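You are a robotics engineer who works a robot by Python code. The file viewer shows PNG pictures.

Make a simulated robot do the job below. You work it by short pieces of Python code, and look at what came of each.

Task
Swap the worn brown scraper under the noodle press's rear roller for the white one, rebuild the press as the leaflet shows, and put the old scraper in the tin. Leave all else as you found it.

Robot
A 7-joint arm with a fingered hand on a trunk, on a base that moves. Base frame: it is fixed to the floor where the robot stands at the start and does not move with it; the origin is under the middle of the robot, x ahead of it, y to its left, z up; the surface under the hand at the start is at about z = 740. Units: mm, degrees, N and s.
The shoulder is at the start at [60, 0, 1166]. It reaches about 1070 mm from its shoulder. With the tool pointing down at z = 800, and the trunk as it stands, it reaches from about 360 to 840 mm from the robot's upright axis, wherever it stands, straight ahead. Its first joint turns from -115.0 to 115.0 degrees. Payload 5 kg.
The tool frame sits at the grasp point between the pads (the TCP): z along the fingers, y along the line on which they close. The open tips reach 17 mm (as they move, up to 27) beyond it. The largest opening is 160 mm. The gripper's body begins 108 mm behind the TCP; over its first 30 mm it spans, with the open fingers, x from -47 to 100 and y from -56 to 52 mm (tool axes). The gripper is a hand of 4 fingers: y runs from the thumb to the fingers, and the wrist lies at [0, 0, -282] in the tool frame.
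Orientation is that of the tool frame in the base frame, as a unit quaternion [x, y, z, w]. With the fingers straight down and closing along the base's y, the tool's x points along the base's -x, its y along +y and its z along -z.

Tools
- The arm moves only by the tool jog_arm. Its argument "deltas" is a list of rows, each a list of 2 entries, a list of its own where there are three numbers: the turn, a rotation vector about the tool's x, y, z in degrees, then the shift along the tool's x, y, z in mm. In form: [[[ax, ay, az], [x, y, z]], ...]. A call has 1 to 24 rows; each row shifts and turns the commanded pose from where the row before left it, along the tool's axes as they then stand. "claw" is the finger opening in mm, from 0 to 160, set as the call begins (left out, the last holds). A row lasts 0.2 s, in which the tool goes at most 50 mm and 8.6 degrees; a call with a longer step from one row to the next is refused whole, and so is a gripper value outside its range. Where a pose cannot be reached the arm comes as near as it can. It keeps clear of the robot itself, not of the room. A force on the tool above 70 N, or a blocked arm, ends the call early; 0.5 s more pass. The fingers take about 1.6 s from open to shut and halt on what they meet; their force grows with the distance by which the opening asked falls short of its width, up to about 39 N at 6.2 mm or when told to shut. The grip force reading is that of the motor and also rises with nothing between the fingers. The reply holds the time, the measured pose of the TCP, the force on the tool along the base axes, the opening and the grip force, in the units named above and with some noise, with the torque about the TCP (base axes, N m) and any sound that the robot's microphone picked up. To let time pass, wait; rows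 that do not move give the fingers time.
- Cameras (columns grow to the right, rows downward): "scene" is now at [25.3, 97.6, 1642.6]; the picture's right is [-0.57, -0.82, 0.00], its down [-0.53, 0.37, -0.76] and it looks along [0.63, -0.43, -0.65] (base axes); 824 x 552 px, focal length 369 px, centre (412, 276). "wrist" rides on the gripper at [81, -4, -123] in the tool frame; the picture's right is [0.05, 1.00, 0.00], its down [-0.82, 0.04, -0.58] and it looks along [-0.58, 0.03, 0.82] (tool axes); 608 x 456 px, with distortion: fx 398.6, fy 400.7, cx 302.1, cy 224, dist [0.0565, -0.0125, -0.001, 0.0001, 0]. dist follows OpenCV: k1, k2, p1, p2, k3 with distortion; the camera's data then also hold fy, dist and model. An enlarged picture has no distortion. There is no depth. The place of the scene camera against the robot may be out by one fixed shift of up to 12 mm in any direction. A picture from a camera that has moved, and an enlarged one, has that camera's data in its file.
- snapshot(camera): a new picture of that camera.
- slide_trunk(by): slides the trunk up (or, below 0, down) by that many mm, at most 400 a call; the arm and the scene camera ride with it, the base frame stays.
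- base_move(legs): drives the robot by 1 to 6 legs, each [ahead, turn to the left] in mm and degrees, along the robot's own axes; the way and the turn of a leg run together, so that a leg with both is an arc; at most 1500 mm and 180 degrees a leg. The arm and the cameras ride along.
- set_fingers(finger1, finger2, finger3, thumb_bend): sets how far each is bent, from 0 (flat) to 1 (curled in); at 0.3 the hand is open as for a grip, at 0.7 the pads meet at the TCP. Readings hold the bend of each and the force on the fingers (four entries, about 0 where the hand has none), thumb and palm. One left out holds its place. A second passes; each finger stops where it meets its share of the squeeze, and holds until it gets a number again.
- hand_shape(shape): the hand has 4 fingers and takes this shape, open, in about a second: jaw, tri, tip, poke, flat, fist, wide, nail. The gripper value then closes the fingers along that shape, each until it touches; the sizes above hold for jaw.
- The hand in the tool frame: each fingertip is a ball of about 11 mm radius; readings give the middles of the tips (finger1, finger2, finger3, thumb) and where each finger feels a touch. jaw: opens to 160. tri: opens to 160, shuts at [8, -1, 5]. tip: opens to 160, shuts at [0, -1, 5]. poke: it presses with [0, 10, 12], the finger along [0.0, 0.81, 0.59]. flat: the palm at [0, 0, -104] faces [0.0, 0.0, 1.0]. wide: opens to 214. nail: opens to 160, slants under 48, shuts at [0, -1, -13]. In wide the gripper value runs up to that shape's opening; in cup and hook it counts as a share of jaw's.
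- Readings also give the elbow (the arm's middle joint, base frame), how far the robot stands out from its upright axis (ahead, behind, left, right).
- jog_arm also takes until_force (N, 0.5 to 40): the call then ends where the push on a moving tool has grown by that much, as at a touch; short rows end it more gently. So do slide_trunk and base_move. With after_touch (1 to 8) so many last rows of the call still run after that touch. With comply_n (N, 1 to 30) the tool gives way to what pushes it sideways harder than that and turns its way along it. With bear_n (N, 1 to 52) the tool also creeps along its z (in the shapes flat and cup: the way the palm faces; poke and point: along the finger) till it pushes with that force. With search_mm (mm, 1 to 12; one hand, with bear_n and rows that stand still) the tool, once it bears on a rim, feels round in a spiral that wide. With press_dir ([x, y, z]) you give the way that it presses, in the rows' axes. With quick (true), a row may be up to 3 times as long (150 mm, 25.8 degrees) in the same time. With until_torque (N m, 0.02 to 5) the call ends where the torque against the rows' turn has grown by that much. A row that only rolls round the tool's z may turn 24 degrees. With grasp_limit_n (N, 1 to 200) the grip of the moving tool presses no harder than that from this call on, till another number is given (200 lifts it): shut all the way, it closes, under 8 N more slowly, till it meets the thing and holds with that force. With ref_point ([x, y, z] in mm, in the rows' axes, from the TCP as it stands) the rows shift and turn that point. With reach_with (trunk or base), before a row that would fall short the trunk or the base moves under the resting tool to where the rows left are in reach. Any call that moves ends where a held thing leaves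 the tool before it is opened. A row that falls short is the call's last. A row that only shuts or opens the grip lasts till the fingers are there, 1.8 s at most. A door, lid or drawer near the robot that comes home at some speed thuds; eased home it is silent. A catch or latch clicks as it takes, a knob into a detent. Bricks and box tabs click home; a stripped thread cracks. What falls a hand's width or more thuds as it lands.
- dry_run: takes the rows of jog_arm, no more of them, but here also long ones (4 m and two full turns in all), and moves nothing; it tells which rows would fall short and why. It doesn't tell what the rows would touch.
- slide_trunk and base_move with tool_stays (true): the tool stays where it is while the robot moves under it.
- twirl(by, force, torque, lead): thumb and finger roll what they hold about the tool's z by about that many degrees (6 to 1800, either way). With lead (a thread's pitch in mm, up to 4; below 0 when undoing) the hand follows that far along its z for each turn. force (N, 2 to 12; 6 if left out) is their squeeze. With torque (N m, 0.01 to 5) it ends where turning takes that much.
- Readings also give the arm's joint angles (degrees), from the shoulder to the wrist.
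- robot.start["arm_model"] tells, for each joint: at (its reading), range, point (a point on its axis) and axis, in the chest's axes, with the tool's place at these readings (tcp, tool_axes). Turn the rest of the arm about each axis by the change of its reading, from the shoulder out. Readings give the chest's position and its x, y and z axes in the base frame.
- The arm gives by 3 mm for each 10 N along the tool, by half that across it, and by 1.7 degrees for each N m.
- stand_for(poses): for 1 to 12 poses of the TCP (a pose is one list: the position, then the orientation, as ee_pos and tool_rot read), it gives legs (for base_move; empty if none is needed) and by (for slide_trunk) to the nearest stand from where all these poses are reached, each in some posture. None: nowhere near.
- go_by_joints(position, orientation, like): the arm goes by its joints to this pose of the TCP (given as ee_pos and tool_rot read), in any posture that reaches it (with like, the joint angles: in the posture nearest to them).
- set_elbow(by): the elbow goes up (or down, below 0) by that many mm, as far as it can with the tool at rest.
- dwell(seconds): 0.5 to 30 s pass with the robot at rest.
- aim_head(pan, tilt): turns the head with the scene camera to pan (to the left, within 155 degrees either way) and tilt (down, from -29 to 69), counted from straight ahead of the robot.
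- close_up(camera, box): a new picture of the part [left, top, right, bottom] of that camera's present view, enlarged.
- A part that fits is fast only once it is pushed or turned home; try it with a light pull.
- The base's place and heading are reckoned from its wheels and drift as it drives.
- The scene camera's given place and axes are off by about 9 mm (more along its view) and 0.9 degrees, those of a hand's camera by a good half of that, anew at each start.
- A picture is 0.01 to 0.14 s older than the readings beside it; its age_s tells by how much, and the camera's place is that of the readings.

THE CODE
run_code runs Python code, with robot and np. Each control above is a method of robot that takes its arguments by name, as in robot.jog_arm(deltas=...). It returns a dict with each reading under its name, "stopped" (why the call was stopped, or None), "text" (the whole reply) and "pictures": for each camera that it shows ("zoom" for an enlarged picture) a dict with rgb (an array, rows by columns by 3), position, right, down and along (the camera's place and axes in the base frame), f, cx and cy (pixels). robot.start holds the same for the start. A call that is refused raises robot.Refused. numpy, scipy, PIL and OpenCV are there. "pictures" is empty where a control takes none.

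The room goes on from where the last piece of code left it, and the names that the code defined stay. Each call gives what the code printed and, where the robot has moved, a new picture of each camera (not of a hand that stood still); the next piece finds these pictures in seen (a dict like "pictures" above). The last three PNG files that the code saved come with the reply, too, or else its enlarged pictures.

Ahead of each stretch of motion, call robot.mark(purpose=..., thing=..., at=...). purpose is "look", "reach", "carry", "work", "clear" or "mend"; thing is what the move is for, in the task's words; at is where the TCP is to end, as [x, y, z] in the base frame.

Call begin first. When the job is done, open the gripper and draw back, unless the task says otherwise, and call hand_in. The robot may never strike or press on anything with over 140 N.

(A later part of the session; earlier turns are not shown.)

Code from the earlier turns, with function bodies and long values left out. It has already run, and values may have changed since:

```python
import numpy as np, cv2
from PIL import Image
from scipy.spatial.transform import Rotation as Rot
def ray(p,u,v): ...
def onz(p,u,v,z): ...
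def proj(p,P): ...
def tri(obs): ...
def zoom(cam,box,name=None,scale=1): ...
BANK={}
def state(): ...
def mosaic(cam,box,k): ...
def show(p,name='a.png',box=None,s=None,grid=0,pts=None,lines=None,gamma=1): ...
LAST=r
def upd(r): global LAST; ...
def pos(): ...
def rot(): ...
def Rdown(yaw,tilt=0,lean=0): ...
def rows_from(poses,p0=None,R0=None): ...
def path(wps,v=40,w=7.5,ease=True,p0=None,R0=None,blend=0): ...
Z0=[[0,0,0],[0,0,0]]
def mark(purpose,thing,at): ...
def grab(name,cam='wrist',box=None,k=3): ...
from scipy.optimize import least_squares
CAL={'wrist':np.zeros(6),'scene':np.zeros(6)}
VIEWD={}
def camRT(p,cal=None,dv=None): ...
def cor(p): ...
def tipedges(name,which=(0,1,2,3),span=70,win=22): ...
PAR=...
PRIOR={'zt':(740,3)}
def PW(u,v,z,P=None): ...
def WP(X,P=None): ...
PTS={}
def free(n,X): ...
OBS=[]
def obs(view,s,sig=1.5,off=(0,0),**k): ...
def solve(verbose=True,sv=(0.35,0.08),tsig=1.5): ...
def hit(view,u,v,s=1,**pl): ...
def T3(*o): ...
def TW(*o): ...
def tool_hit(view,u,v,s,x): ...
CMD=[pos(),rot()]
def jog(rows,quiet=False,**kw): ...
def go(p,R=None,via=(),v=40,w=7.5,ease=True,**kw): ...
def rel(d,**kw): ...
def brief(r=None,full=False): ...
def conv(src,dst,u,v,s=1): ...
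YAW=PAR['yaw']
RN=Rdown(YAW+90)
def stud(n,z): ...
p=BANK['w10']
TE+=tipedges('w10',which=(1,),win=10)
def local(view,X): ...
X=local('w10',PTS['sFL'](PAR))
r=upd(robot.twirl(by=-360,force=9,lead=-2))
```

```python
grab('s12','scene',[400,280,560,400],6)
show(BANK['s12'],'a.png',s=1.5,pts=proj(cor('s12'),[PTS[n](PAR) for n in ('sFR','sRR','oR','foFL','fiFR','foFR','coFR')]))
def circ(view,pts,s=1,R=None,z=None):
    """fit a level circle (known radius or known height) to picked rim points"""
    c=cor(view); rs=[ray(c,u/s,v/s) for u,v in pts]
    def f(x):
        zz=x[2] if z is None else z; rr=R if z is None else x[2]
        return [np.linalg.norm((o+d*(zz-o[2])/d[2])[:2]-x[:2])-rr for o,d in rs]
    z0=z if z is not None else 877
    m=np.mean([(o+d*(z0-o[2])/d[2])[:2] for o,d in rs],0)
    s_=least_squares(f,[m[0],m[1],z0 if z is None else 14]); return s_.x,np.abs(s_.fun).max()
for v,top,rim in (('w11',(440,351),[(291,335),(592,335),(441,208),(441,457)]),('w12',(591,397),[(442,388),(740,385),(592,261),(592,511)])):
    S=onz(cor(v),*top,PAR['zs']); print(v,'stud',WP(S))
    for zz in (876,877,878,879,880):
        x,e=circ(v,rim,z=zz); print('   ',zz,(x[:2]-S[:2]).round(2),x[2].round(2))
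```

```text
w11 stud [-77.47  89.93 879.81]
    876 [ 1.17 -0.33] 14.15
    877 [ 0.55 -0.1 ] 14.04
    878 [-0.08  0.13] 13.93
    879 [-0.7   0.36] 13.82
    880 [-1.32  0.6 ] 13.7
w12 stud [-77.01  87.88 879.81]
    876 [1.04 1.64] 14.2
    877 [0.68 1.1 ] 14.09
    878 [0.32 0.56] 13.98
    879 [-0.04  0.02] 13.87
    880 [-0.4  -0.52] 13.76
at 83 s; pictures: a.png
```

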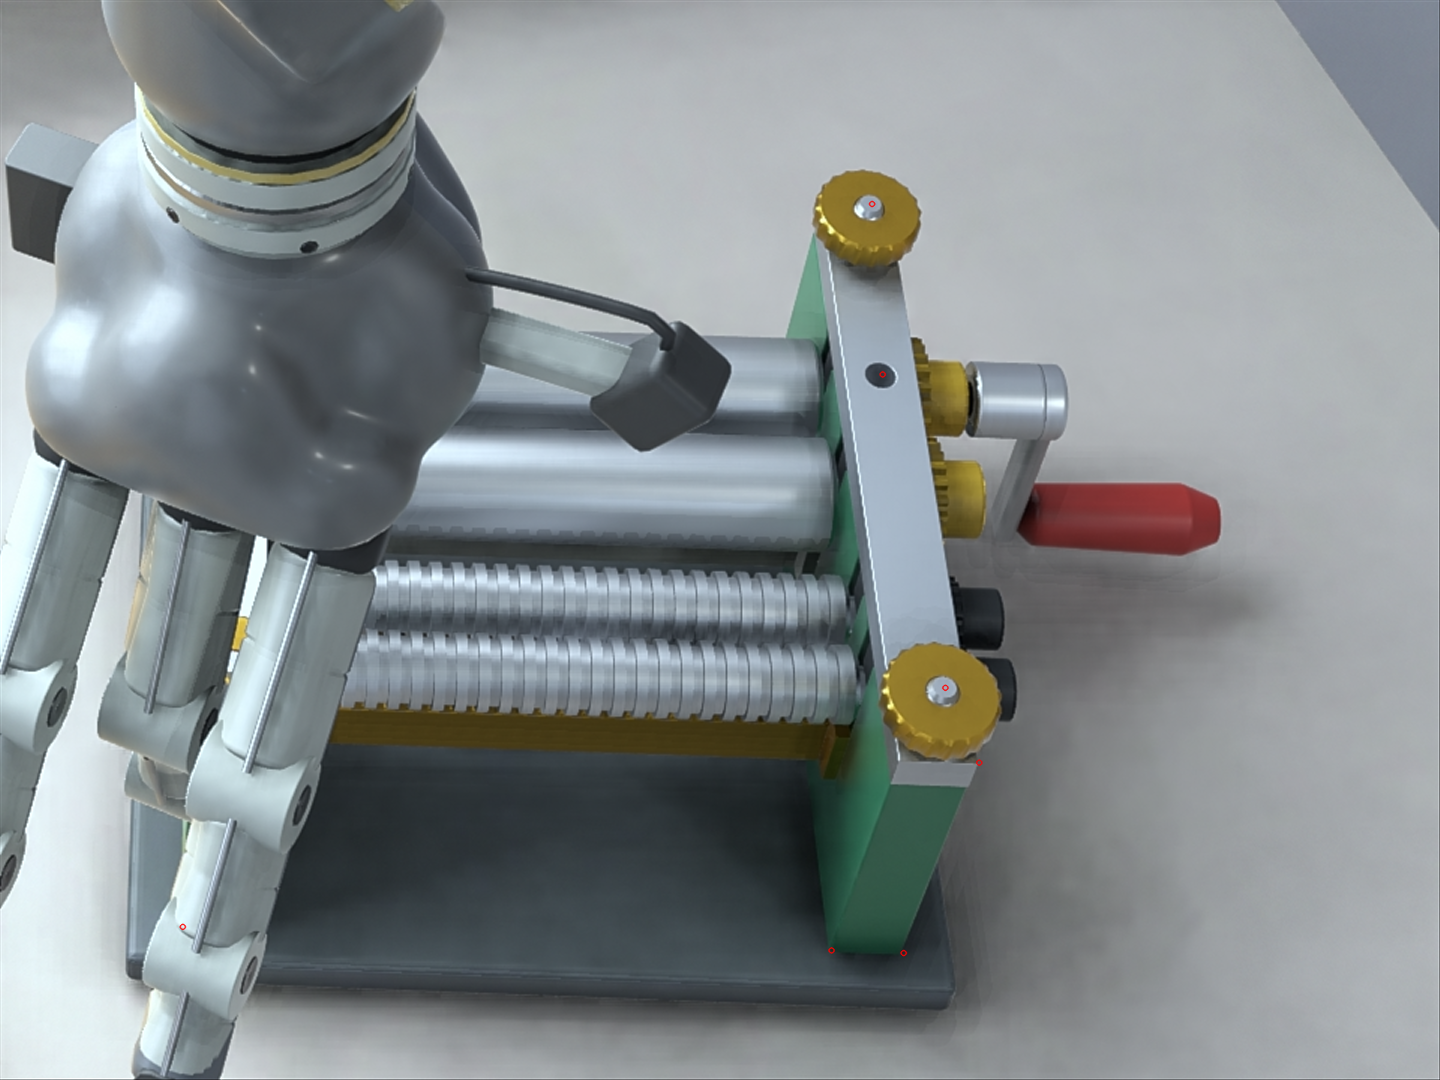

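```python
def yaw_of(R): 
    M=R.as_matrix(); return np.degrees(np.arctan2(M[1,1],M[0,1]))
def rollrows(deg):
    n=int(np.ceil(abs(deg)/23.9)); return [[[0,0,round(deg/n,3)],[0,0,0]]]*n
def torow(p,R):
    return path([(p,R)],v=10,w=7.5,ease=False,p0=CMD[0],R0=CMD[1])
def seq(*parts):
    """parts: ('to',p,R) or ('roll',deg) or ('wait',n), chained from the commanded pose"""
    p,R=CMD[0].copy(),CMD[1]; rows=[]
    for q in parts:
        if q[0]=='to':
            Q=R if q[2] is None else q[2]
            rows+=path([(q[1],Q)],v=q[3] if len(q)>3 else 10,w=7.5,ease=False,p0=p,R0=R); p,R=np.array(q[1],float),Q
        elif q[0]=='roll': rows+=rollrows(q[1]); R=R*Rot.from_rotvec([0,0,np.radians(q[1])])
        else: rows+=[Z0]*q[1]
    return rows
CMD[0]=pos();CMD[1]=rot()
SFL=PW(-77.5,89.0,882.7)
mark('mend','front left thumb nut',SFL)
y0=yaw_of(rot())
r=jog(seq(('to',SFL+[0,0,3],Rdown(y0),8),('roll',y0+110)),claw=44)
r=go(SFL,Rdown(-110),v=10,ease=False)
mark('work','front left thumb nut',SFL+[0,0,15])
r=jog([Z0],claw=0,grasp_limit_n=12); brief(r,True)
grab('w13','wrist',[180,130,400,320],4); show(BANK['w13'],'a.png',s=1)
```

```text
t 85.9 pos [670.6, -112.3, 884.6] uvz [-77.1  88.3 884.6] yaw -110.39 z [-0.002, 0.0, -1.0] F [0.5, -0.1, -0.6] T [0.01, 0.02, 0.02] gap 42.4 grip 0.0
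t 86.6 pos [669.9, -113.1, 883.0] uvz [-77.5  87.3 883. ] yaw -109.70 z [-0.002, 0.0, -1.0] F [0.0, -0.2, -0.1] T [-0.01, 0.0, -0.04] gap 42.4 grip 0.0
t 88.3 pos [669.4, -112.0, 882.2] uvz [-78.3  88.1 882.2] yaw -109.70 z [-0.002, 0.0, -1.0] F [0.3, 1.6, 0.7] T [0.01, 0.0, 0.03] gap 23.1 grip 12.0
    mean force: [0.21, 0.49, 0.06]
    touch: [-, [0.2, 11.7, 6.3], -, [0.2, -15.7, 4.7]]
t 88.3 pos [669.4, -112.0, 882.2] uvz [-78.3  88.1 882.2] yaw -109.70 z [-0.002, 0.0, -1.0] F [0.3, 1.6, 0.7] T [0.01, 0.0, 0.03] gap 23.1 grip 12.0
    mean force: [0.21, 0.49, 0.06]
    bend: [0.12, 0.66, 0.13, 0.63]
    finger forces: [0.1, 10.3, 0.1, 0.1, 11.2, 0.0]
    fingertips: [[30.0, 112.9, -5.7], [0.4, 19.1, 5.5], [-30.1, 111.3, -3.5], [0.5, -26.4, 4.0]]
    touch: [-, [0.2, 11.7, 6.3], -, [0.2, -15.7, 4.7]]
    joint angles: [-48.9, 33.8, -23.2, 116.1, 12.3, 40.2, 79.3]
at 88 s; pictures: scene, wrist, a.png
```

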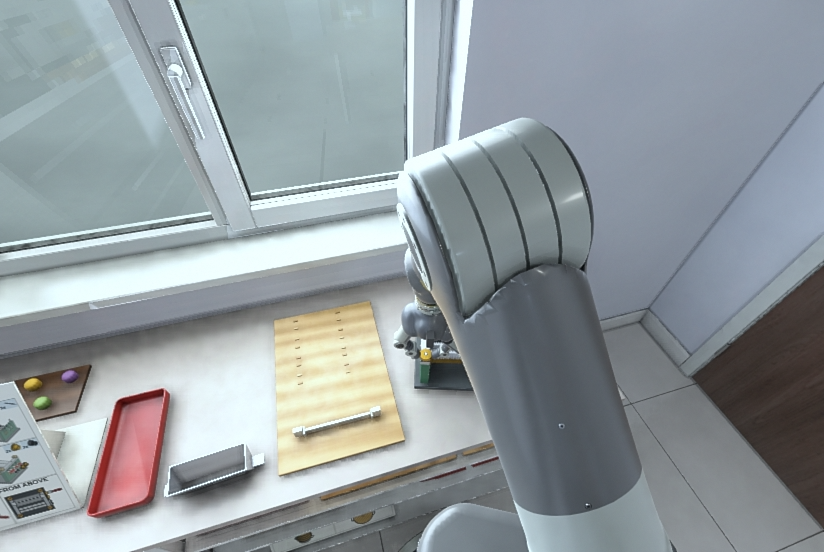

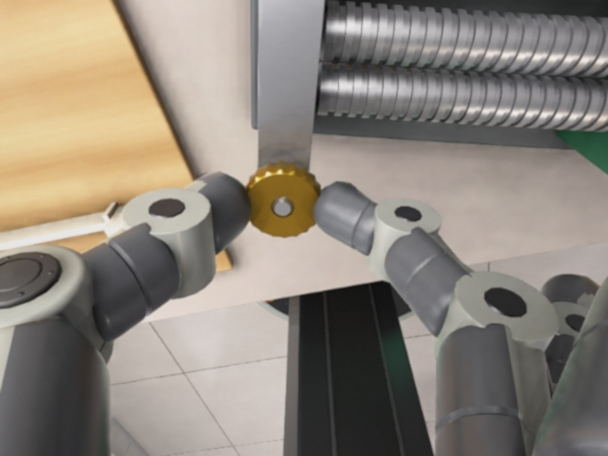

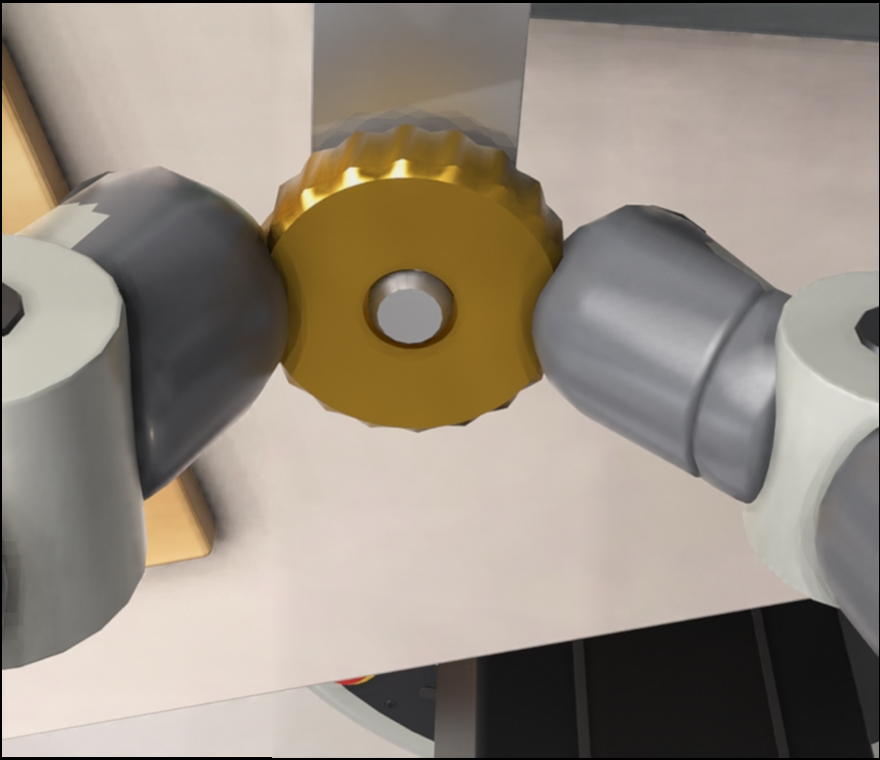

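```python
def intool(view,X):
    p=BANK[view]; return Rot.from_quat(p['q']).inv().apply(np.array(X)-p['ee'])
S=onz(cor('w13'),409,316,PAR['zs']); print(WP(S),intool('w13',S))
try:
    r=jog(rollrows(-238),ref_point=[0.2,-2,0],bear_n=1.5,press_dir=[0,0,-1]); brief(r,True)
except robot.Refused as e: print('refused',e)
grab('w14','wrist',[180,130,400,320],4); show(BANK['w14'],'a.png',s=1)
```

```text
[-77.23  90.94 879.81] [ 1.14 -2.78  2.38]
t 92.1 pos [670.9, -108.0, 885.4] uvz [-78.3  92.4 885.4] yaw 128.28 z [0.005, 0.004, -1.0] F [2.8, 0.6, 0.2] T [-0.06, -0.03, -0.03] gap 22.5 grip 12.2
    touch: [-, [0.6, 12.4, 6.2], -, [0.2, -16.6, 5.6]]
t 92.1 pos [670.9, -108.0, 885.4] uvz [-78.3  92.4 885.4] yaw 128.28 z [0.005, 0.004, -1.0] F [2.8, 0.6, 0.2] T [-0.06, -0.03, -0.03] gap 22.5 grip 12.2
    bend: [0.26, 0.65, 0.27, 0.63]
    finger forces: [0.0, 10.7, 0.0, 0.1, 11.6, 0.0]
    fingertips: [[30.5, 95.3, 3.6], [0.2, 20.1, 6.6], [-30.2, 95.4, 3.9], [0.5, -26.4, 4.0]]
    touch: [-, [0.6, 12.4, 6.2], -, [0.2, -16.6, 5.6]]
    joint angles: [-1.4, 36.0, 33.4, 116.3, -43.6, 42.7, -113.2]
at 92 s; pictures: scene, wrist, a.png
```

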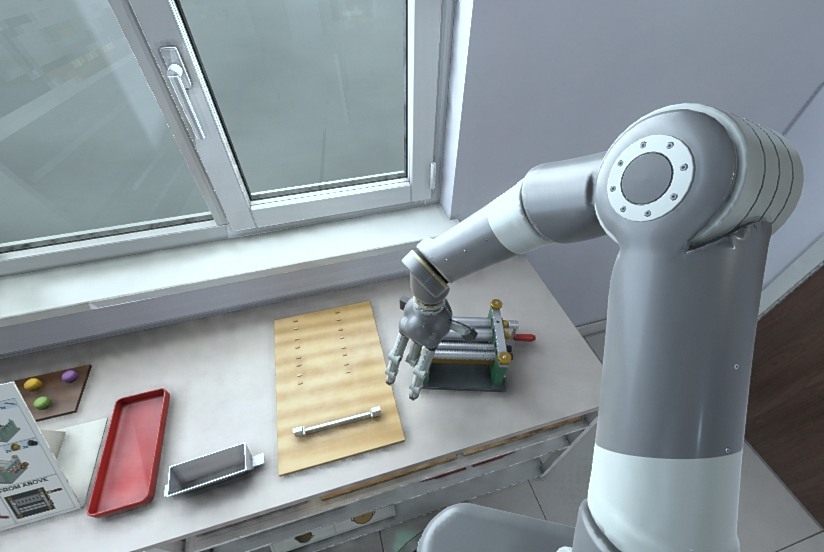

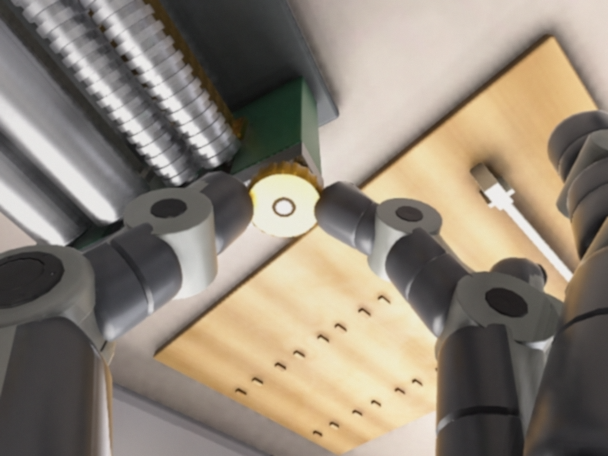

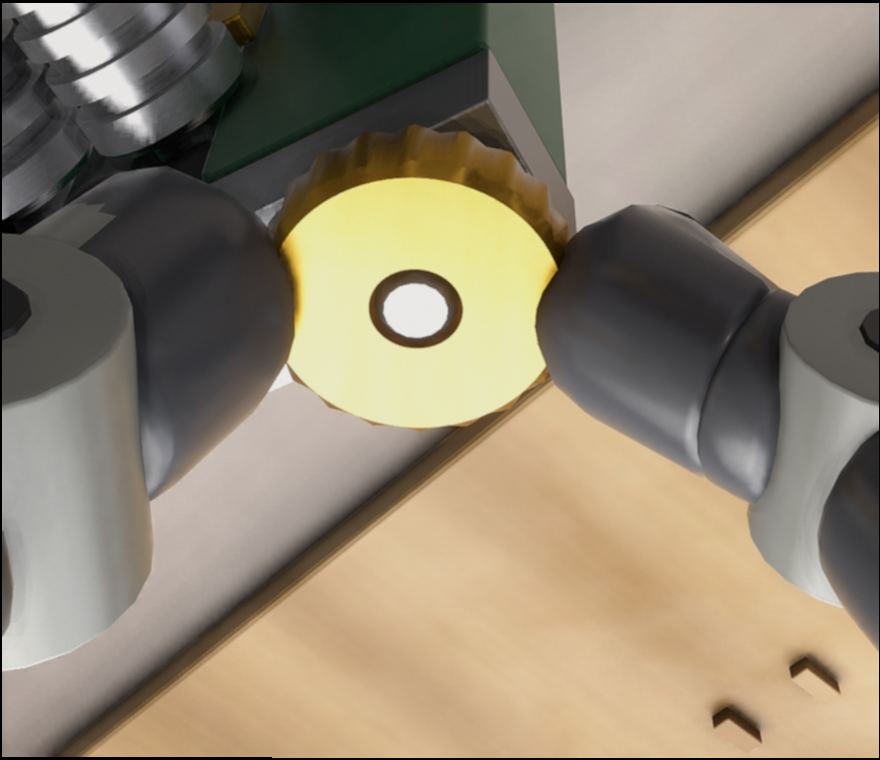

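```python
def touch():
    t=LAST.get('touch'); return t
def centre():
    t=LAST.get('touch'); 
    a,b=np.array(t[1],float),np.array(t[3],float); m=(a+b)/2
    return np.array([1.5*m[0],m[1],0.])
print(LAST['touch'])
def level():
    """small turn that makes the commanded tool upright again"""
    R=CMD[1]; return np.degrees((R.inv()*Rdown(yaw_of(R))).as_rotvec())
def stroke_off(back,turn,dz=0.,grip=12):
    c=centre(); z0=pos()[2]
    r=jog([[level().tolist(),[c[0],c[1],dz]]]+[Z0]+rollrows(back),claw=37,quiet=True)
    r=jog([Z0],claw=0,grasp_limit_n=grip,quiet=True); c=centre(); z1=pos()[2]; g=r['finger_gap']; tz=[LAST['touch'][i][2] for i in (1,3)]
    r=jog(rollrows(-turn)+[Z0],ref_point=c.tolist(),bear_n=1.5,press_dir=[0,0,-1],quiet=True)
    print('t',r['time'],'c',c[:2].round(1),'gap',g,r['finger_gap'],'tz',tz,'z',z0,z1,pos()[2],'uv',WP(pos())[:2].round(1),'yaw %.0f'%yaw_of(rot()),'F',r['contact_force'],'T',r['wrist_torque'][2],'j7',r['joint angles'][6],[l for l in r['text'].split('\n') if 'sound' in l or 'hear' in l or 'allow' in l])
    return pos()[2]-z1
stroke_off(128+195,360,dz=1.5)
grab('w15','wrist',[180,130,400,320],4); show(BANK['w15'],'a.png',s=1)
stroke_off(360,360,dz=0.5)
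grab('w16','wrist',[180,130,400,320],4); show(BANK['w16'],'b.png',s=1)
brief(None,True)
```

```text
[None, [0.6, 12.4, 6.2], None, [0.2, -16.6, 5.6]]
t 102.7 c [-0.1 -0.6] gap 24.2 23.1 tz [5.8, 3.7] z 885.4 883.1 886.2 uv [-76.5  90.5] yaw 165 F [0.0, 2.0, -0.9] T -0.02 j7 -145.9 ["joints allow a turn about the tool's z of: [360.0, -30.0]"]
t 113.4 c [0.2 0. ] gap 23.6 22.8 tz [6.1, 5.6] z 886.2 884.5 888.8 uv [-75.5  91. ] yaw 165 F [1.2, 0.1, -1.7] T -0.06 j7 -146.2 ["joints allow a turn about the tool's z of: [360.0, -30.0]"]
t 113.4 pos [673.0, -110.3, 888.8] uvz [-75.5  91.  888.8] yaw 165.37 z [0.002, 0.007, -1.0] F [1.2, 0.1, -1.7] T [-0.01, -0.05, -0.06] gap 22.8 grip 11.7
    bend: [0.27, 0.64, 0.26, 0.64]
    finger forces: [0.0, 10.5, 0.0, 0.1, 11.7, 0.0]
    fingertips: [[29.2, 95.0, 4.2], [0.4, 21.7, 5.8], [-30.7, 96.7, 4.1], [-0.2, -23.2, 4.2]]
    touch: [-, [0.7, 13.4, 5.5], -, [-0.2, -14.1, 5.5]]
    joint angles: [5.1, 38.6, 41.4, 116.1, -51.6, 46.4, -146.2]
at 113 s; pictures: scene, wrist, a.png, b.png
```

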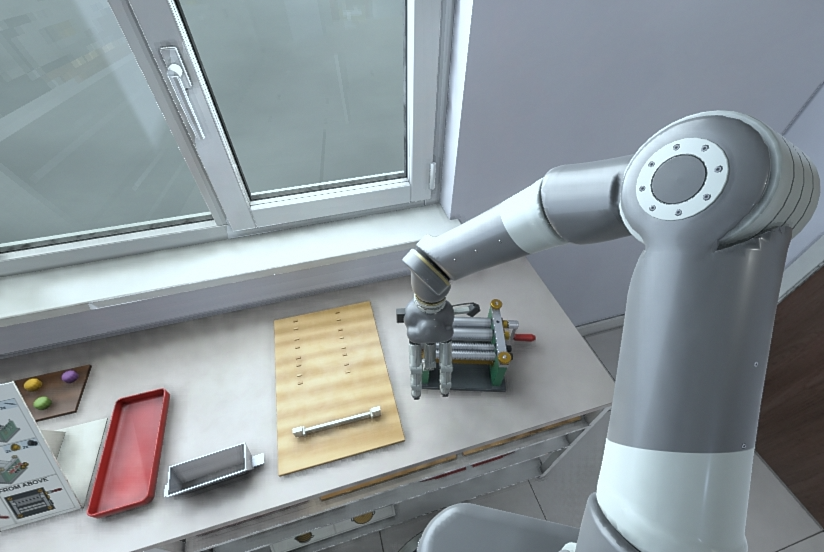

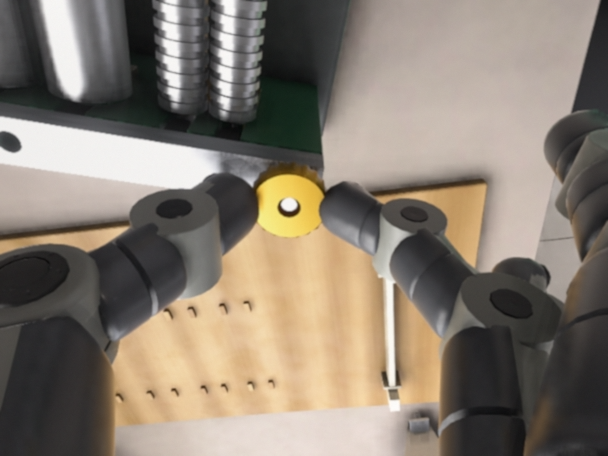

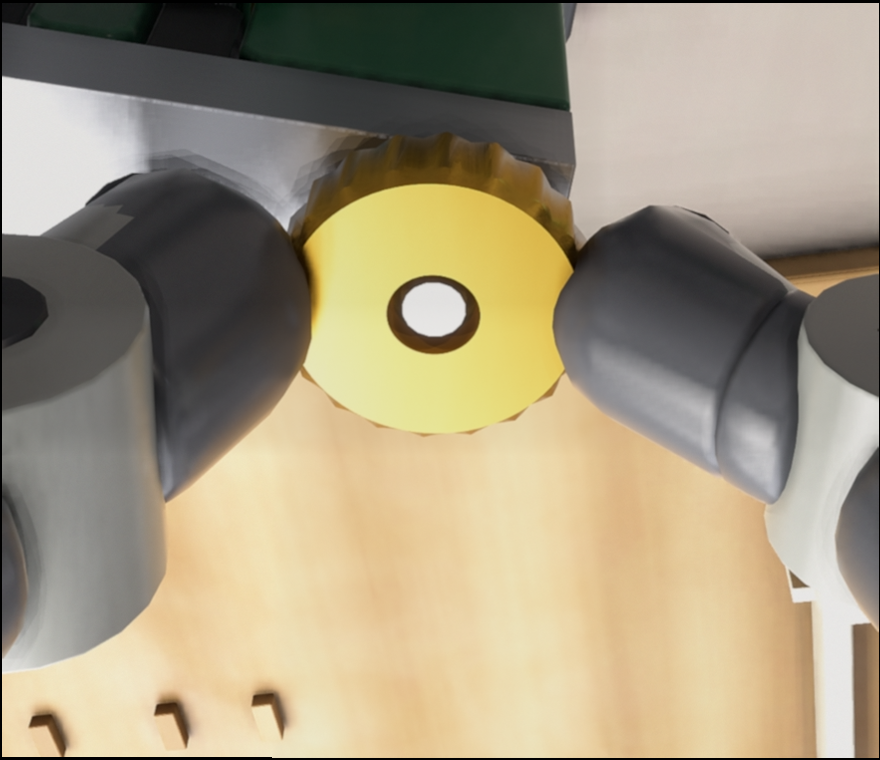

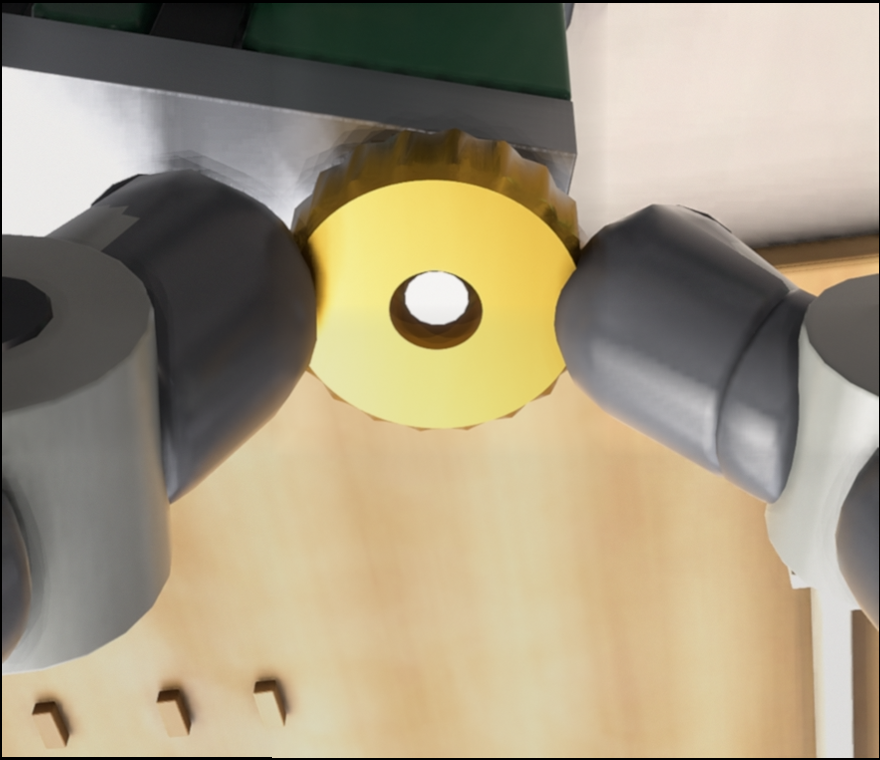

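```python
def strip(names,fn,box=(200,80,680,500),cols=3):
    ims=[BANK[n]['rgb'][box[1]:box[3],box[0]:box[2]] for n in names]
    while len(ims)%cols: ims.append(np.zeros_like(ims[0]))
    Image.fromarray(np.vstack([np.hstack(ims[i:i+cols]) for i in range(0,len(ims),cols)])).save(fn)
ns=[]
for i in range(5):
    d=stroke_off(360,360,dz=0.8)
    grab('n%d'%i,'wrist',[220,150,372,264],4); ns.append('n%d'%i)
    if d>8 or LAST['stopped'] or LAST['finger_gap']<18: break
strip(ns,'a.png',box=(40,0,520,420))
```

```text
t 124.1 pos [670.7, -109.0, 898.2] uvz [-78.2  91.4 898.2] yaw 132.71 z [-0.003, 0.001, -1.0] F [-2.4, 4.8, 0.7] T [0.11, 0.03, -0.01] gap 14.8 grip 12.1
    touch: [-, [-2.5, 10.6, 15.8], -, [3.1, -17.3, 17.2]]
    stopped in row 16: the held thing left the tool; the commanded pose is now the measured one
t 124.1 c [ 0.4 -0. ] gap 23.6 14.8 tz [6.2, 5.5] z 888.8 887.0 898.2 uv [-78.2  91.4] yaw 133 F [-2.4, 4.8, 0.7] T -0.01 j7 -118.3 ["joints allow a turn about the tool's z of: [360.0, -60.0]"]
at 124 s; pictures: scene, wrist, a.png
```

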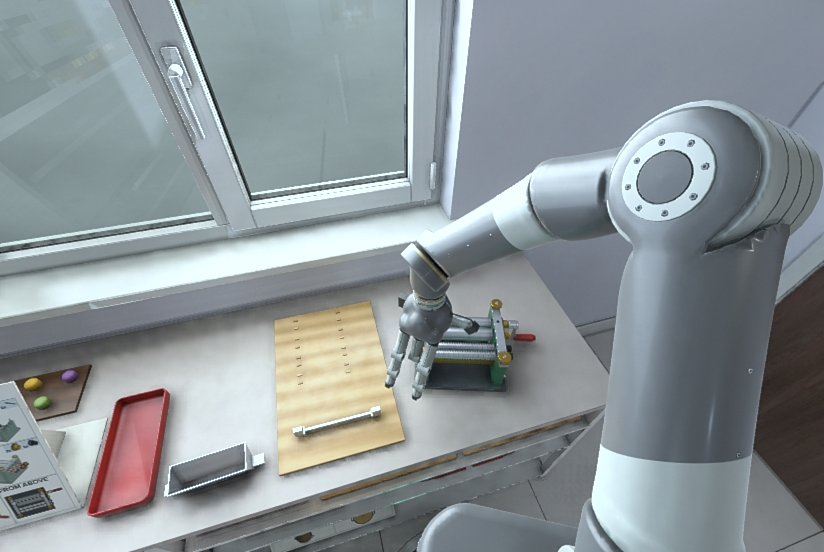

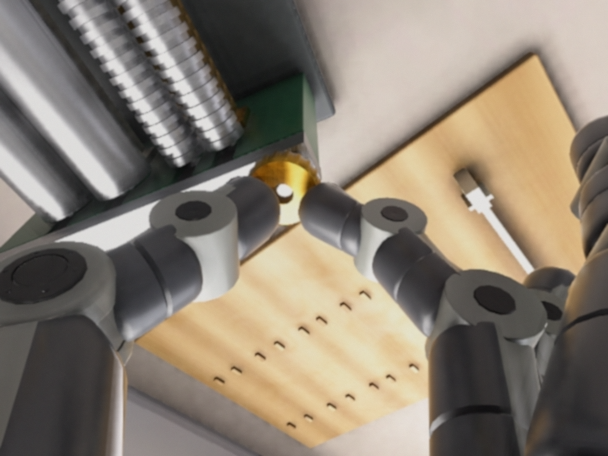

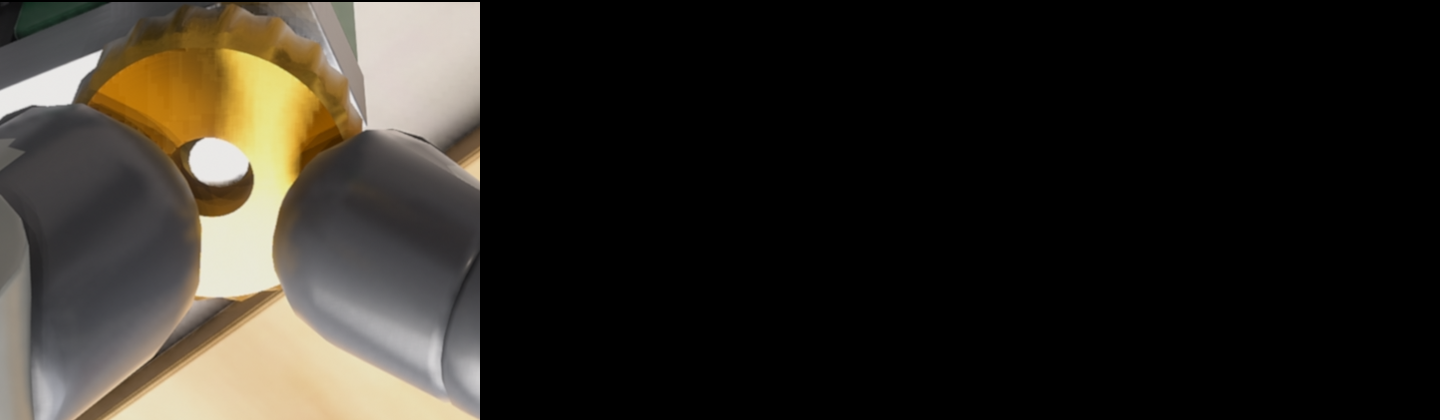

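```python
grab('w17','wrist',[180,110,400,300],4)
mark('mend','front left thumb nut',PW(-77,90.3,885))
y0=yaw_of(rot())
r=jog(seq(('wait',3),('to',PW(-77.3,90.3,885.5),Rdown(y0),7)),claw=38)
grab('w18','wrist',[180,130,400,320],4); show(BANK['w17'],'a.png',s=1); show(BANK['w18'],'b.png',s=1)
```

```text
t 127.2 pos [671.8, -110.3, 884.9] uvz [-76.7  90.6 884.9] yaw 132.56 z [0.005, -0.002, -1.0] F [-0.9, -0.8, -0.2] T [0.01, 0.01, -0.01] gap 39.4 grip 0.0
at 127 s; pictures: scene, wrist, a.png, b.png
```

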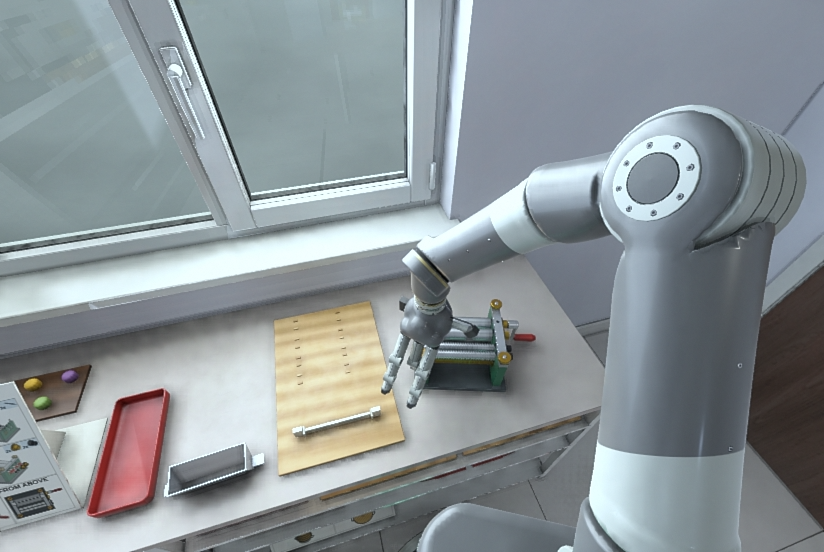

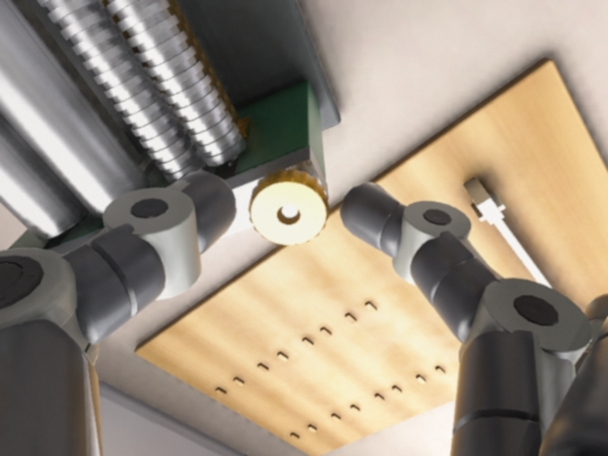

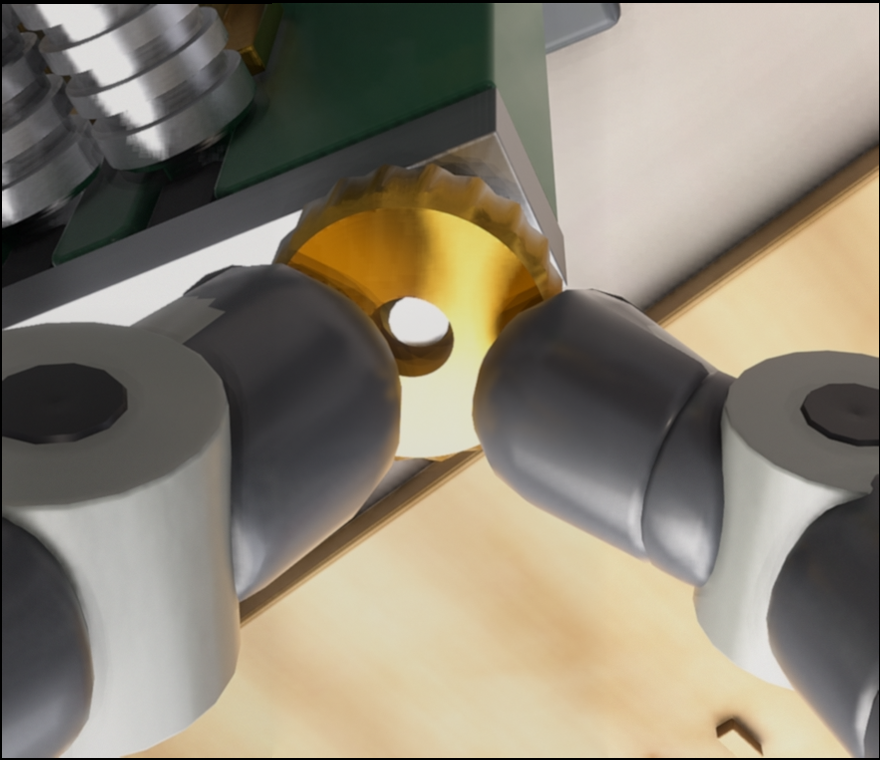

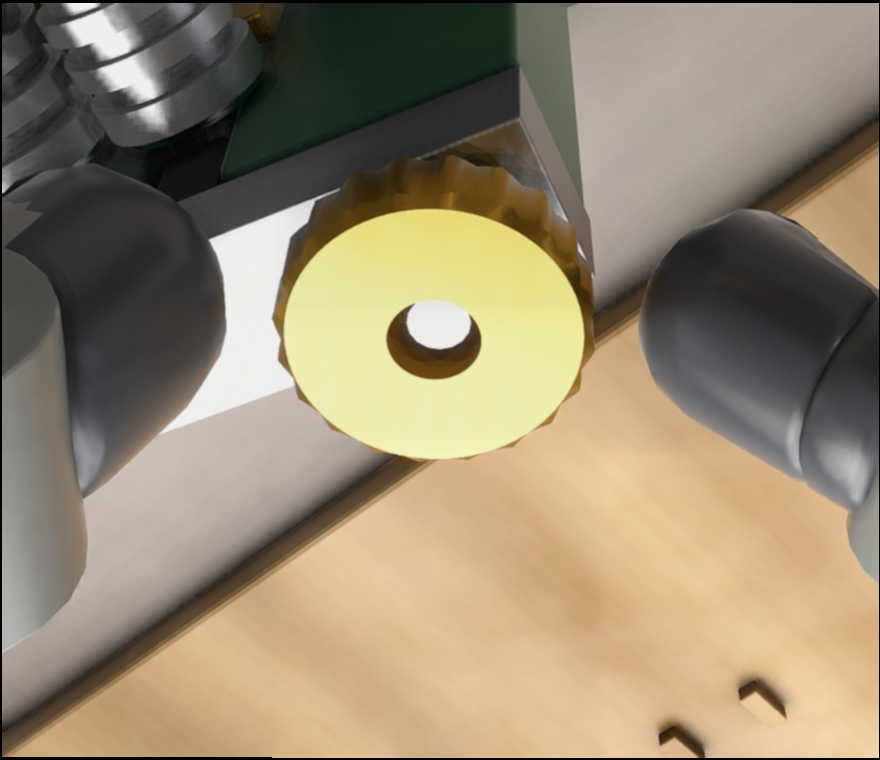

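```python
def nutfit(view,pts,s=1):
    x,e=circ(view,pts,s,R=13.9); return x,e
x,e=nutfit('w18',[(284,333),(584,335),(434,209),(434,458)]); print(WP(x),e,intool('w18',x))
Hc=onz(cor('w18'),434,339,x[2]); print(WP(Hc),intool('w18',Hc))
x2,e=nutfit('w11',[(291,335),(592,335),(441,208),(441,457)]); print(WP(x2),e,intool('w11',x2))
x3,e=nutfit('w15',[(434,183),(434,433),(325,233),(545,238),(328,390),(540,392)]); print(WP(x3),e,intool('w15',x3))
```

```text
[-75.38  89.65 882.01] 0.022803922814352617 [ 0.27 -1.56  2.9 ]
[-75.43  89.52 882.01] [ 0.4  -1.57  2.9 ]
[-77.75  90.02 878.25] 0.07001755395610942 [-0.35  0.73  0.75]
[-76.96  92.54 876.97] 0.521434880048588 [-2.08  0.24  9.22]
at 127 s; pictures: none, as the robot has not moved
```

```python
for n,p in BANK.items():
    if p['cam']=='wrist' and 'ee' in p:
        Rt=Rot.from_quat(p['q']); Rc=np.stack([p['right'],p['down'],p['along']],1)
        print(n,Rt.inv().apply(p['position']-p['ee']),np.degrees((Rt.inv()*Rot.from_matrix(Rc)).as_rotvec()))
for i in range(3):
    r=robot.snapshot(camera='wrist'); print(r['pictures']['wrist']['position'],r.get('ee_pos'),r.get('time'))
print(r['text'])
```

```text
w3 [  80.91   -4.77 -123.55] [-28.04 -26.66  83.99]
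w4 [  81.17   -5.11 -122.27] [-28.06 -26.79  84.12]
w5 [  80.74   -3.48 -122.87] [-28.06 -26.7   84.03]
w7 [  80.16   -4.17 -123.07] [-28.1  -26.76  83.98]
w8 [  79.86   -4.97 -122.37] [-28.15 -26.78  84.2 ]
w9 [  80.6    -4.24 -123.18] [-28.08 -26.71  84.04]
w9z [  80.6    -4.24 -123.18] [-28.08 -26.71  84.04]
w10 [  82.8    -6.26 -124.64] [-28.18 -26.66  84.1 ]
w11 [  81.45   -4.31 -125.  ] [-28.06 -26.45  84.05]
w12 [  83.9    -5.41 -123.18] [-28.12 -26.7   83.96]
w13 [  81.58   -4.29 -123.66] [-28.16 -26.78  84.1 ]
w14 [  82.68   -4.21 -122.02] [-27.95 -26.7   84.04]
w15 [  81.77   -4.11 -122.08] [-28.34 -26.65  83.96]
w16 [  81.84   -1.5  -122.39] [-28.01 -26.63  83.99]
n0 [  83.13   -3.78 -123.62] [-28.03 -26.79  84.05]
w17 [  83.13   -3.78 -123.62] [-28.03 -26.79  84.05]
w18 [  82.45   -5.72 -122.66] [-28.14 -26.56  84.23]
[ 614.3 -170.  1007.4] None None
[ 614.3 -170.  1007.4] None None
[ 614.3 -170.  1007.4] None None
taken
at 127 s; pictures: none, as the robot has not moved
```

```python
ws=[p for n,p in BANK.items() if p['cam']=='wrist' and 'ee' in p and n not in('w9z','n0')]
TC=np.array([81.2,-4.2,-123.0]); RC=Rot.concatenate([Rot.from_quat(p['q']).inv()*Rot.from_matrix(np.stack([p['right'],p['down'],p['along']],1)) for p in ws]).mean()
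def fuse(p):
    if p.get('fused') or p['cam']!='wrist': return p
    Rc=Rot.from_matrix(np.stack([p['right'],p['down'],p['along']],1)); Rt=Rc*RC.inv(); e=np.array(p['position'])-Rt.apply(TC)
    if 'ee' in p:
        Rt=Rot.concatenate([Rt,Rot.from_quat(p['q'])]).mean([2,1]); e=(np.array(p['position'])-Rt.apply(TC)+p['ee'])/2
    M=(Rt*RC).as_matrix(); p.update(ee=e,q=Rt.as_quat(),position=e+Rt.apply(TC),right=M[:,0],down=M[:,1],along=M[:,2],fused=True); return p
for p in BANK.values(): fuse(p)
_grab=grab
def grab(*a,**k): return fuse(_grab(*a,**k))
def cor0(name):
    p=BANK[name]; R,t=camRT(p); q=dict(p); q.update(right=R[:,0],down=R[:,1],along=R[:,2],position=t); return q
sv_=dict(VIEWD); VIEWD.clear()
TE=tipedges('w4',win=12)+tipedges('w3',win=12)+tipedges('w8',win=12)+tipedges('w9',which=(1,3),win=12)+tipedges('w10',which=(1,),win=12)
def solve(verbose=True,sv=(0.55,0.1),tsig=1.5):
    names=list(PAR); views=sorted({o[0] for o in OBS}); tv={e[0] for e in TE}
    x0=np.r_[[PAR[n] for n in names],CAL['wrist'],CAL['scene'],np.concatenate([VIEWD.get(v,np.zeros(6)) for v in views])]
    N=len(names)
    def unpack(x): return dict(zip(names,x[:N])),{'wrist':x[N:N+6],'scene':x[N+6:N+12]},{v:x[N+12+6*i:N+18+6*i] for i,v in enumerate(views)}
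    def res(x,detail=False):
        P,C,D=unpack(x); RT={v:camRT(BANK[v],C[BANK[v]['cam']],D[v]) for v in views}; r=[]; det=[]
        for v,n,u,w,sg in OBS:
            R,t=RT[v]; c=R.T@(PTS[n](P)-t); p=BANK[v]
            e=np.array([p['f']*c[0]/c[2]+p['cx']-u,p['f']*c[1]/c[2]+p['cy']-w]); r+=list(e/sg); det.append((v,n,(e*c[2]/p['f']).round(2)))
        te=[]; RT0={v:camRT(BANK[v],C['wrist']) for v in tv}
        for v,Cc,q in TE:
            R,t=RT0[v]; p=BANK[v]; d=R@np.array([(q[0]-p['cx'])/p['f'],(q[1]-p['cy'])/p['f'],1]); d/=np.linalg.norm(d)
            e=Cc-t; te.append(np.sqrt(e@e-(e@d)**2)-(P['rt'] if q[0]<700 else P['rf']))
        r+=list(np.array(te)/tsig)
        r+=list(C['wrist']/[4,4,4,.5,.5,.5])+list(C['scene']/[9,9,9,.8,.8,.8])
        for v in views: r+=list(D[v]/np.repeat(sv,3))
        for n,(m,s) in PRIOR.items(): r.append((P[n]-m)/s)
        r+=list((x[:N]-x0[:N])/200)
        return (det,te) if detail else np.array(r)
    s=least_squares(res,x0,loss='soft_l1',f_scale=2)
    P,C,D=unpack(s.x); PAR.update({k:float(v) for k,v in P.items()}); CAL.update(C); VIEWD.update(D); VIEWD['w9z']=VIEWD['w9']
    sd=np.sqrt(np.diag(np.linalg.inv(s.jac.T@s.jac)))
    print('cost',round(s.cost,1),'CAL',CAL,'sd',sd[N:N+6])
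    print({n:round(PAR[n],1) for i,n in enumerate(names)})
    det,te=res(s.x,True)
    if verbose: print([d for d in det if np.abs(d[2]).max()>0.5]); print('tip rms',np.std(te))
PAR.update(rt=11.8,rf=10.8); PRIOR.update(rt=(11.8,.4),rf=(10.9,.3))
obs('w11',1,sFL=(440,351),piFL=(353,93),poFL=(549,103),ciFL=(345,147),coFL=(554,157))
obs('w13',1,sFL=(409,316))
solve(); print(VIEWD)
def nutfit(view,pts,s=1):
    c=cor0(view); rs=[ray(c,u/s,v/s) for u,v in pts]; p=BANK[view]; Rt=Rot.from_quat(p['q']).inv()
    rs=[(Rt.apply(o-p['ee']),Rt.apply(d)) for o,d in rs]
    f=lambda x:[np.linalg.norm((o+d*(x[2]-o[2])/d[2])[:2]-x[:2])-13.9 for o,d in rs]
    return least_squares(f,[0,0,2]).x
print(nutfit('w18',[(284,333),(584,335),(434,209),(434,458)]),nutfit('w11',[(291,335),(592,335),(441,208),(441,457)]))
```

```text
cost 34.7 CAL {'wrist': array([ 5.12, -1.3 ,  3.12,  0.26, -0.11, -0.15]), 'scene': array([-4.03,  0.35, 12.89,  0.49,  0.53,  0.18])} sd [0.41 0.39 0.61 0.09 0.12 0.12]
{'x0': 711.8, 'y0': -222.4, 'yaw': -20.9, 'su': 77.9, 'sv': 90.1, 'zs': 878.8, 'hu0': 1.2, 'hu1': 59.0, 'hv': 73.5, 'hv0': -0.2, 'zh': 908.3, 'zb': 757.0, 'zt': 740.1, 'tcx': 1025.8, 'tcy': -605.9, 'tnx': 468.8, 'tny': -572.8, 'zc': 862.9, 'uh': 30.0, 'cu': 89.9, 'cv': 10.0, 'zp': 850.8, 'rt': 12.2, 'rf': 10.7}
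[('w4', 'tn', array([-0.22,  0.76])), ('s2full', 'tn', array([-0.87, -0.07])), ('w9', 'foRL', array([0.07, 0.81])), ('w9', 'sFR', array([0.03, 1.19])), ('w9', 'ciFR', array([-0.1 , -0.52])), ('w9', 'fiFR', array([ 0.25, -0.92])), ('s8', 'foFR', array([-0.65,  0.04]))]
tip rms 0.37727149514710995
{'s2full': array([-0.04, -0.  ,  0.03,  0.01, -0.03,  0.01]), 's3': array([ 0.03,  0.03,  0.09,  0.  ,  0.02, -0.  ]), 's8': array([-0.  , -0.03, -0.07, -0.  ,  0.01, -0.  ]), 'w10': array([ 0.32, -0.28, -0.63,  0.06,  0.02, -0.05]), 'w11': array([ 0.35,  0.08,  0.23, -0.02,  0.04,  0.02]), 'w13': array([ 0.42, -0.18,  0.01,  0.01,  0.03,  0.  ]), 'w2': array([ 0.34,  0.3 ,  0.16, -0.02,  0.04,  0.03]), 'w3': array([-0.61, -0.26,  0.13,  0.01, -0.09, -0.04]), 'w4': array([ 0.08, -0.02, -0.09, -0.01,  0.01, -0.  ]), 'w5': array([ 0.16,  0.6 ,  0.06, -0.08,  0.02,  0.04]), 'w9': array([ 0.09, -0.14, -0.01,  0.03,  0.06,  0.  ]), 'w9z': array([ 0.09, -0.14, -0.01,  0.03,  0.06,  0.  ])}
[-1.69 -0.15  3.68] [-1.45  0.53  3.54]
at 127 s; pictures: none, as the robot has not moved
```

```python
YAW=PAR['yaw']
mark('carry','front left thumb nut',[585,10,766])
r=jog([[[0,0,0],[-0.7,0,1.5]],Z0],claw=0,grasp_limit_n=12); print(LAST['touch'])
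r=rel([0,0,16],v=3,ease=False,until_force=5); print(LAST.get('touch'))
grab('w19','wrist',[180,110,400,300],4); show(BANK['w19'],'a.png',s=1)
```

```text
t 128.0 pos [672.2, -112.2, 882.3] uvz [-76.4  88.8 882.3] yaw 132.56 z [0.005, -0.002, -1.0] F [0.1, -0.2, 0.6] T [-0.01, 0.01, 0.03] gap 26.5 grip 0.1
    touch: [-, [-0.6, 13.9, 7.1], -, [0.0, -12.6, 3.8]]
[None, [-0.6, 13.9, 7.1], None, [0.0, -12.6, 3.8]]
t 129.7 pos [673.0, -110.4, 899.2] uvz [-76.3  90.8 899.2] yaw 132.56 z [0.005, -0.002, -1.0] F [0.4, -0.3, -0.7] T [0.01, 0.02, -0.02] gap 23.9 grip 12.2
    touch: [-, [-0.2, 14.5, 5.8], -, [-0.2, -14.1, 3.7]]
[None, [-0.2, 14.5, 5.8], None, [-0.2, -14.1, 3.7]]
at 130 s; pictures: scene, wrist, a.png
```

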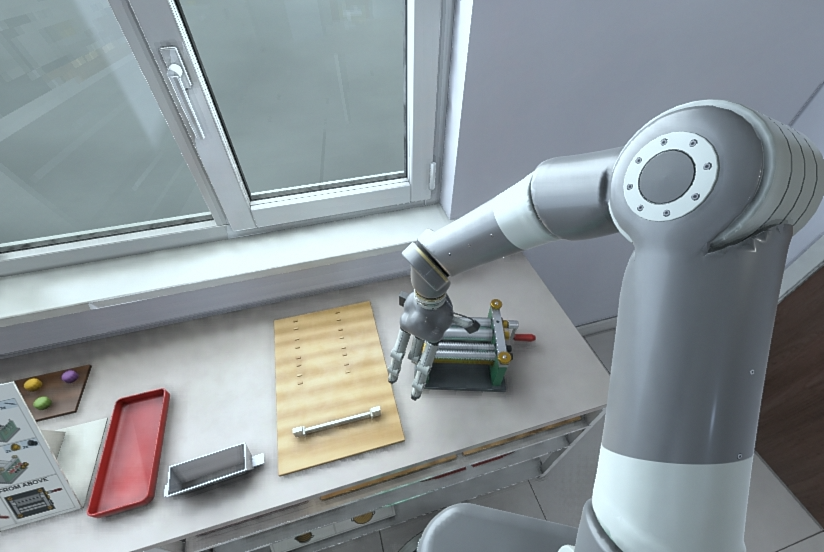

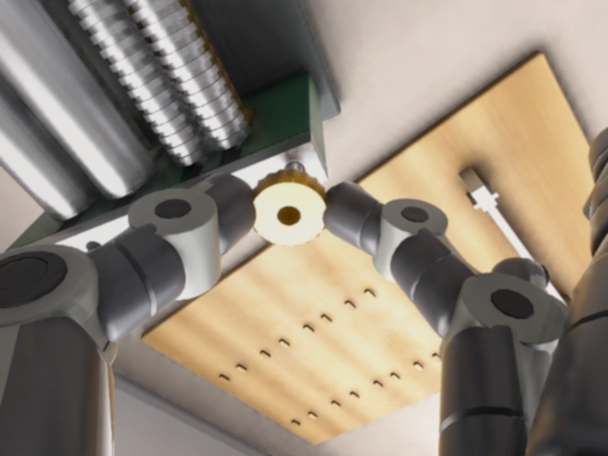

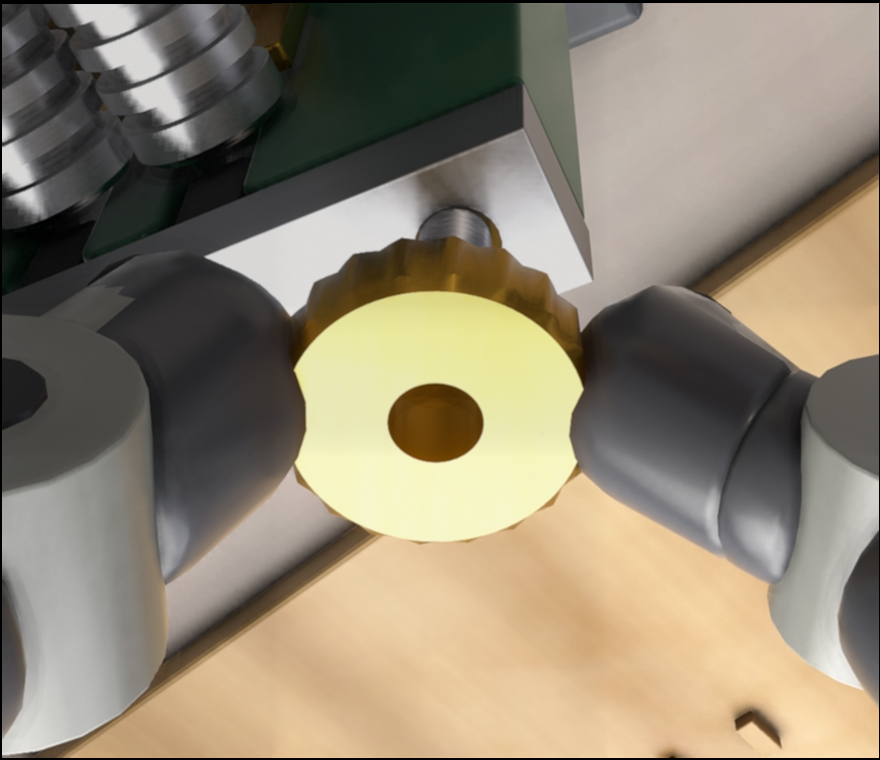

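```python
RT=Rdown(YAW+180)
NP={'FL':PW(-162,55,757),'RL':PW(-162,15,757),'FR':PW(-162,-25,757),'RR':PW(-160,-65,757)}
NUT={}
def park_nut(n):
    P=NP[n]; mark('carry',NAMES[n],P)
    a=WP(CMD[0]); b=WP(P)
    via=[(PW(a[0]-8,a[1]-0.05*(a[1]-b[1]),908),None)] if a[0]>0 else []
    via+=[(PW(-125 if a[0]<0 else -110,b[1]+0.35*(a[1]-b[1]),903),RT),(P+[0,0,95],RT),(P+[0,0,30],RT)]
    go(P+[0,0,6],RT,via=via,v=38,quiet=True)
    r=rel([0,0,-10],v=2,ease=False,until_force=2.5)
    return r
NAMES={'FL':'front left thumb nut','RL':'rear left thumb nut','FR':'front right thumb nut','RR':'rear right thumb nut'}
park_nut('FL'); brief(None,True)
grab('w20','wrist',[180,110,400,300],4); show(BANK['w20'],'a.png',s=1)
```

```text
t 133.4 pos [579.3, -112.9, 757.6] uvz [-162.9   54.9  757.6] yaw 158.81 z [-0.003, 0.001, -1.0] F [0.3, 0.0, 1.2] T [-0.04, -0.01, 0.02] gap 24.0 grip 11.8
    touch: [-, [-0.2, 14.3, 7.1], -, [-0.4, -14.1, 4.6]]
    stopped in row 5: the force on the tool changed by as much as was asked; the commanded pose now lies on the row's line, as far along as the tool got
t 133.4 pos [579.3, -112.9, 757.6] uvz [-162.9   54.9  757.6] yaw 158.81 z [-0.003, 0.001, -1.0] F [0.3, 0.0, 1.2] T [-0.04, -0.01, 0.02] gap 24.0 grip 11.8
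    bend: [0.21, 0.65, 0.27, 0.64]
    finger forces: [0.1, 11.6, 0.0, 0.0, 11.9, 0.1]
    fingertips: [[30.5, 101.9, 1.7], [1.0, 22.3, 6.3], [-29.9, 95.1, 5.3], [-0.4, -23.6, 3.2]]
    touch: [-, [-0.2, 14.3, 7.1], -, [-0.4, -14.1, 4.6]]
    joint angles: [-9.3, 45.4, 20.5, 128.5, -65.6, 19.2, -110.2]
    stopped in row 5: the force on the tool changed by as much as was asked; the commanded pose now lies on the row's line, as far along as the tool got
at 133 s; pictures: scene, wrist, a.png
```

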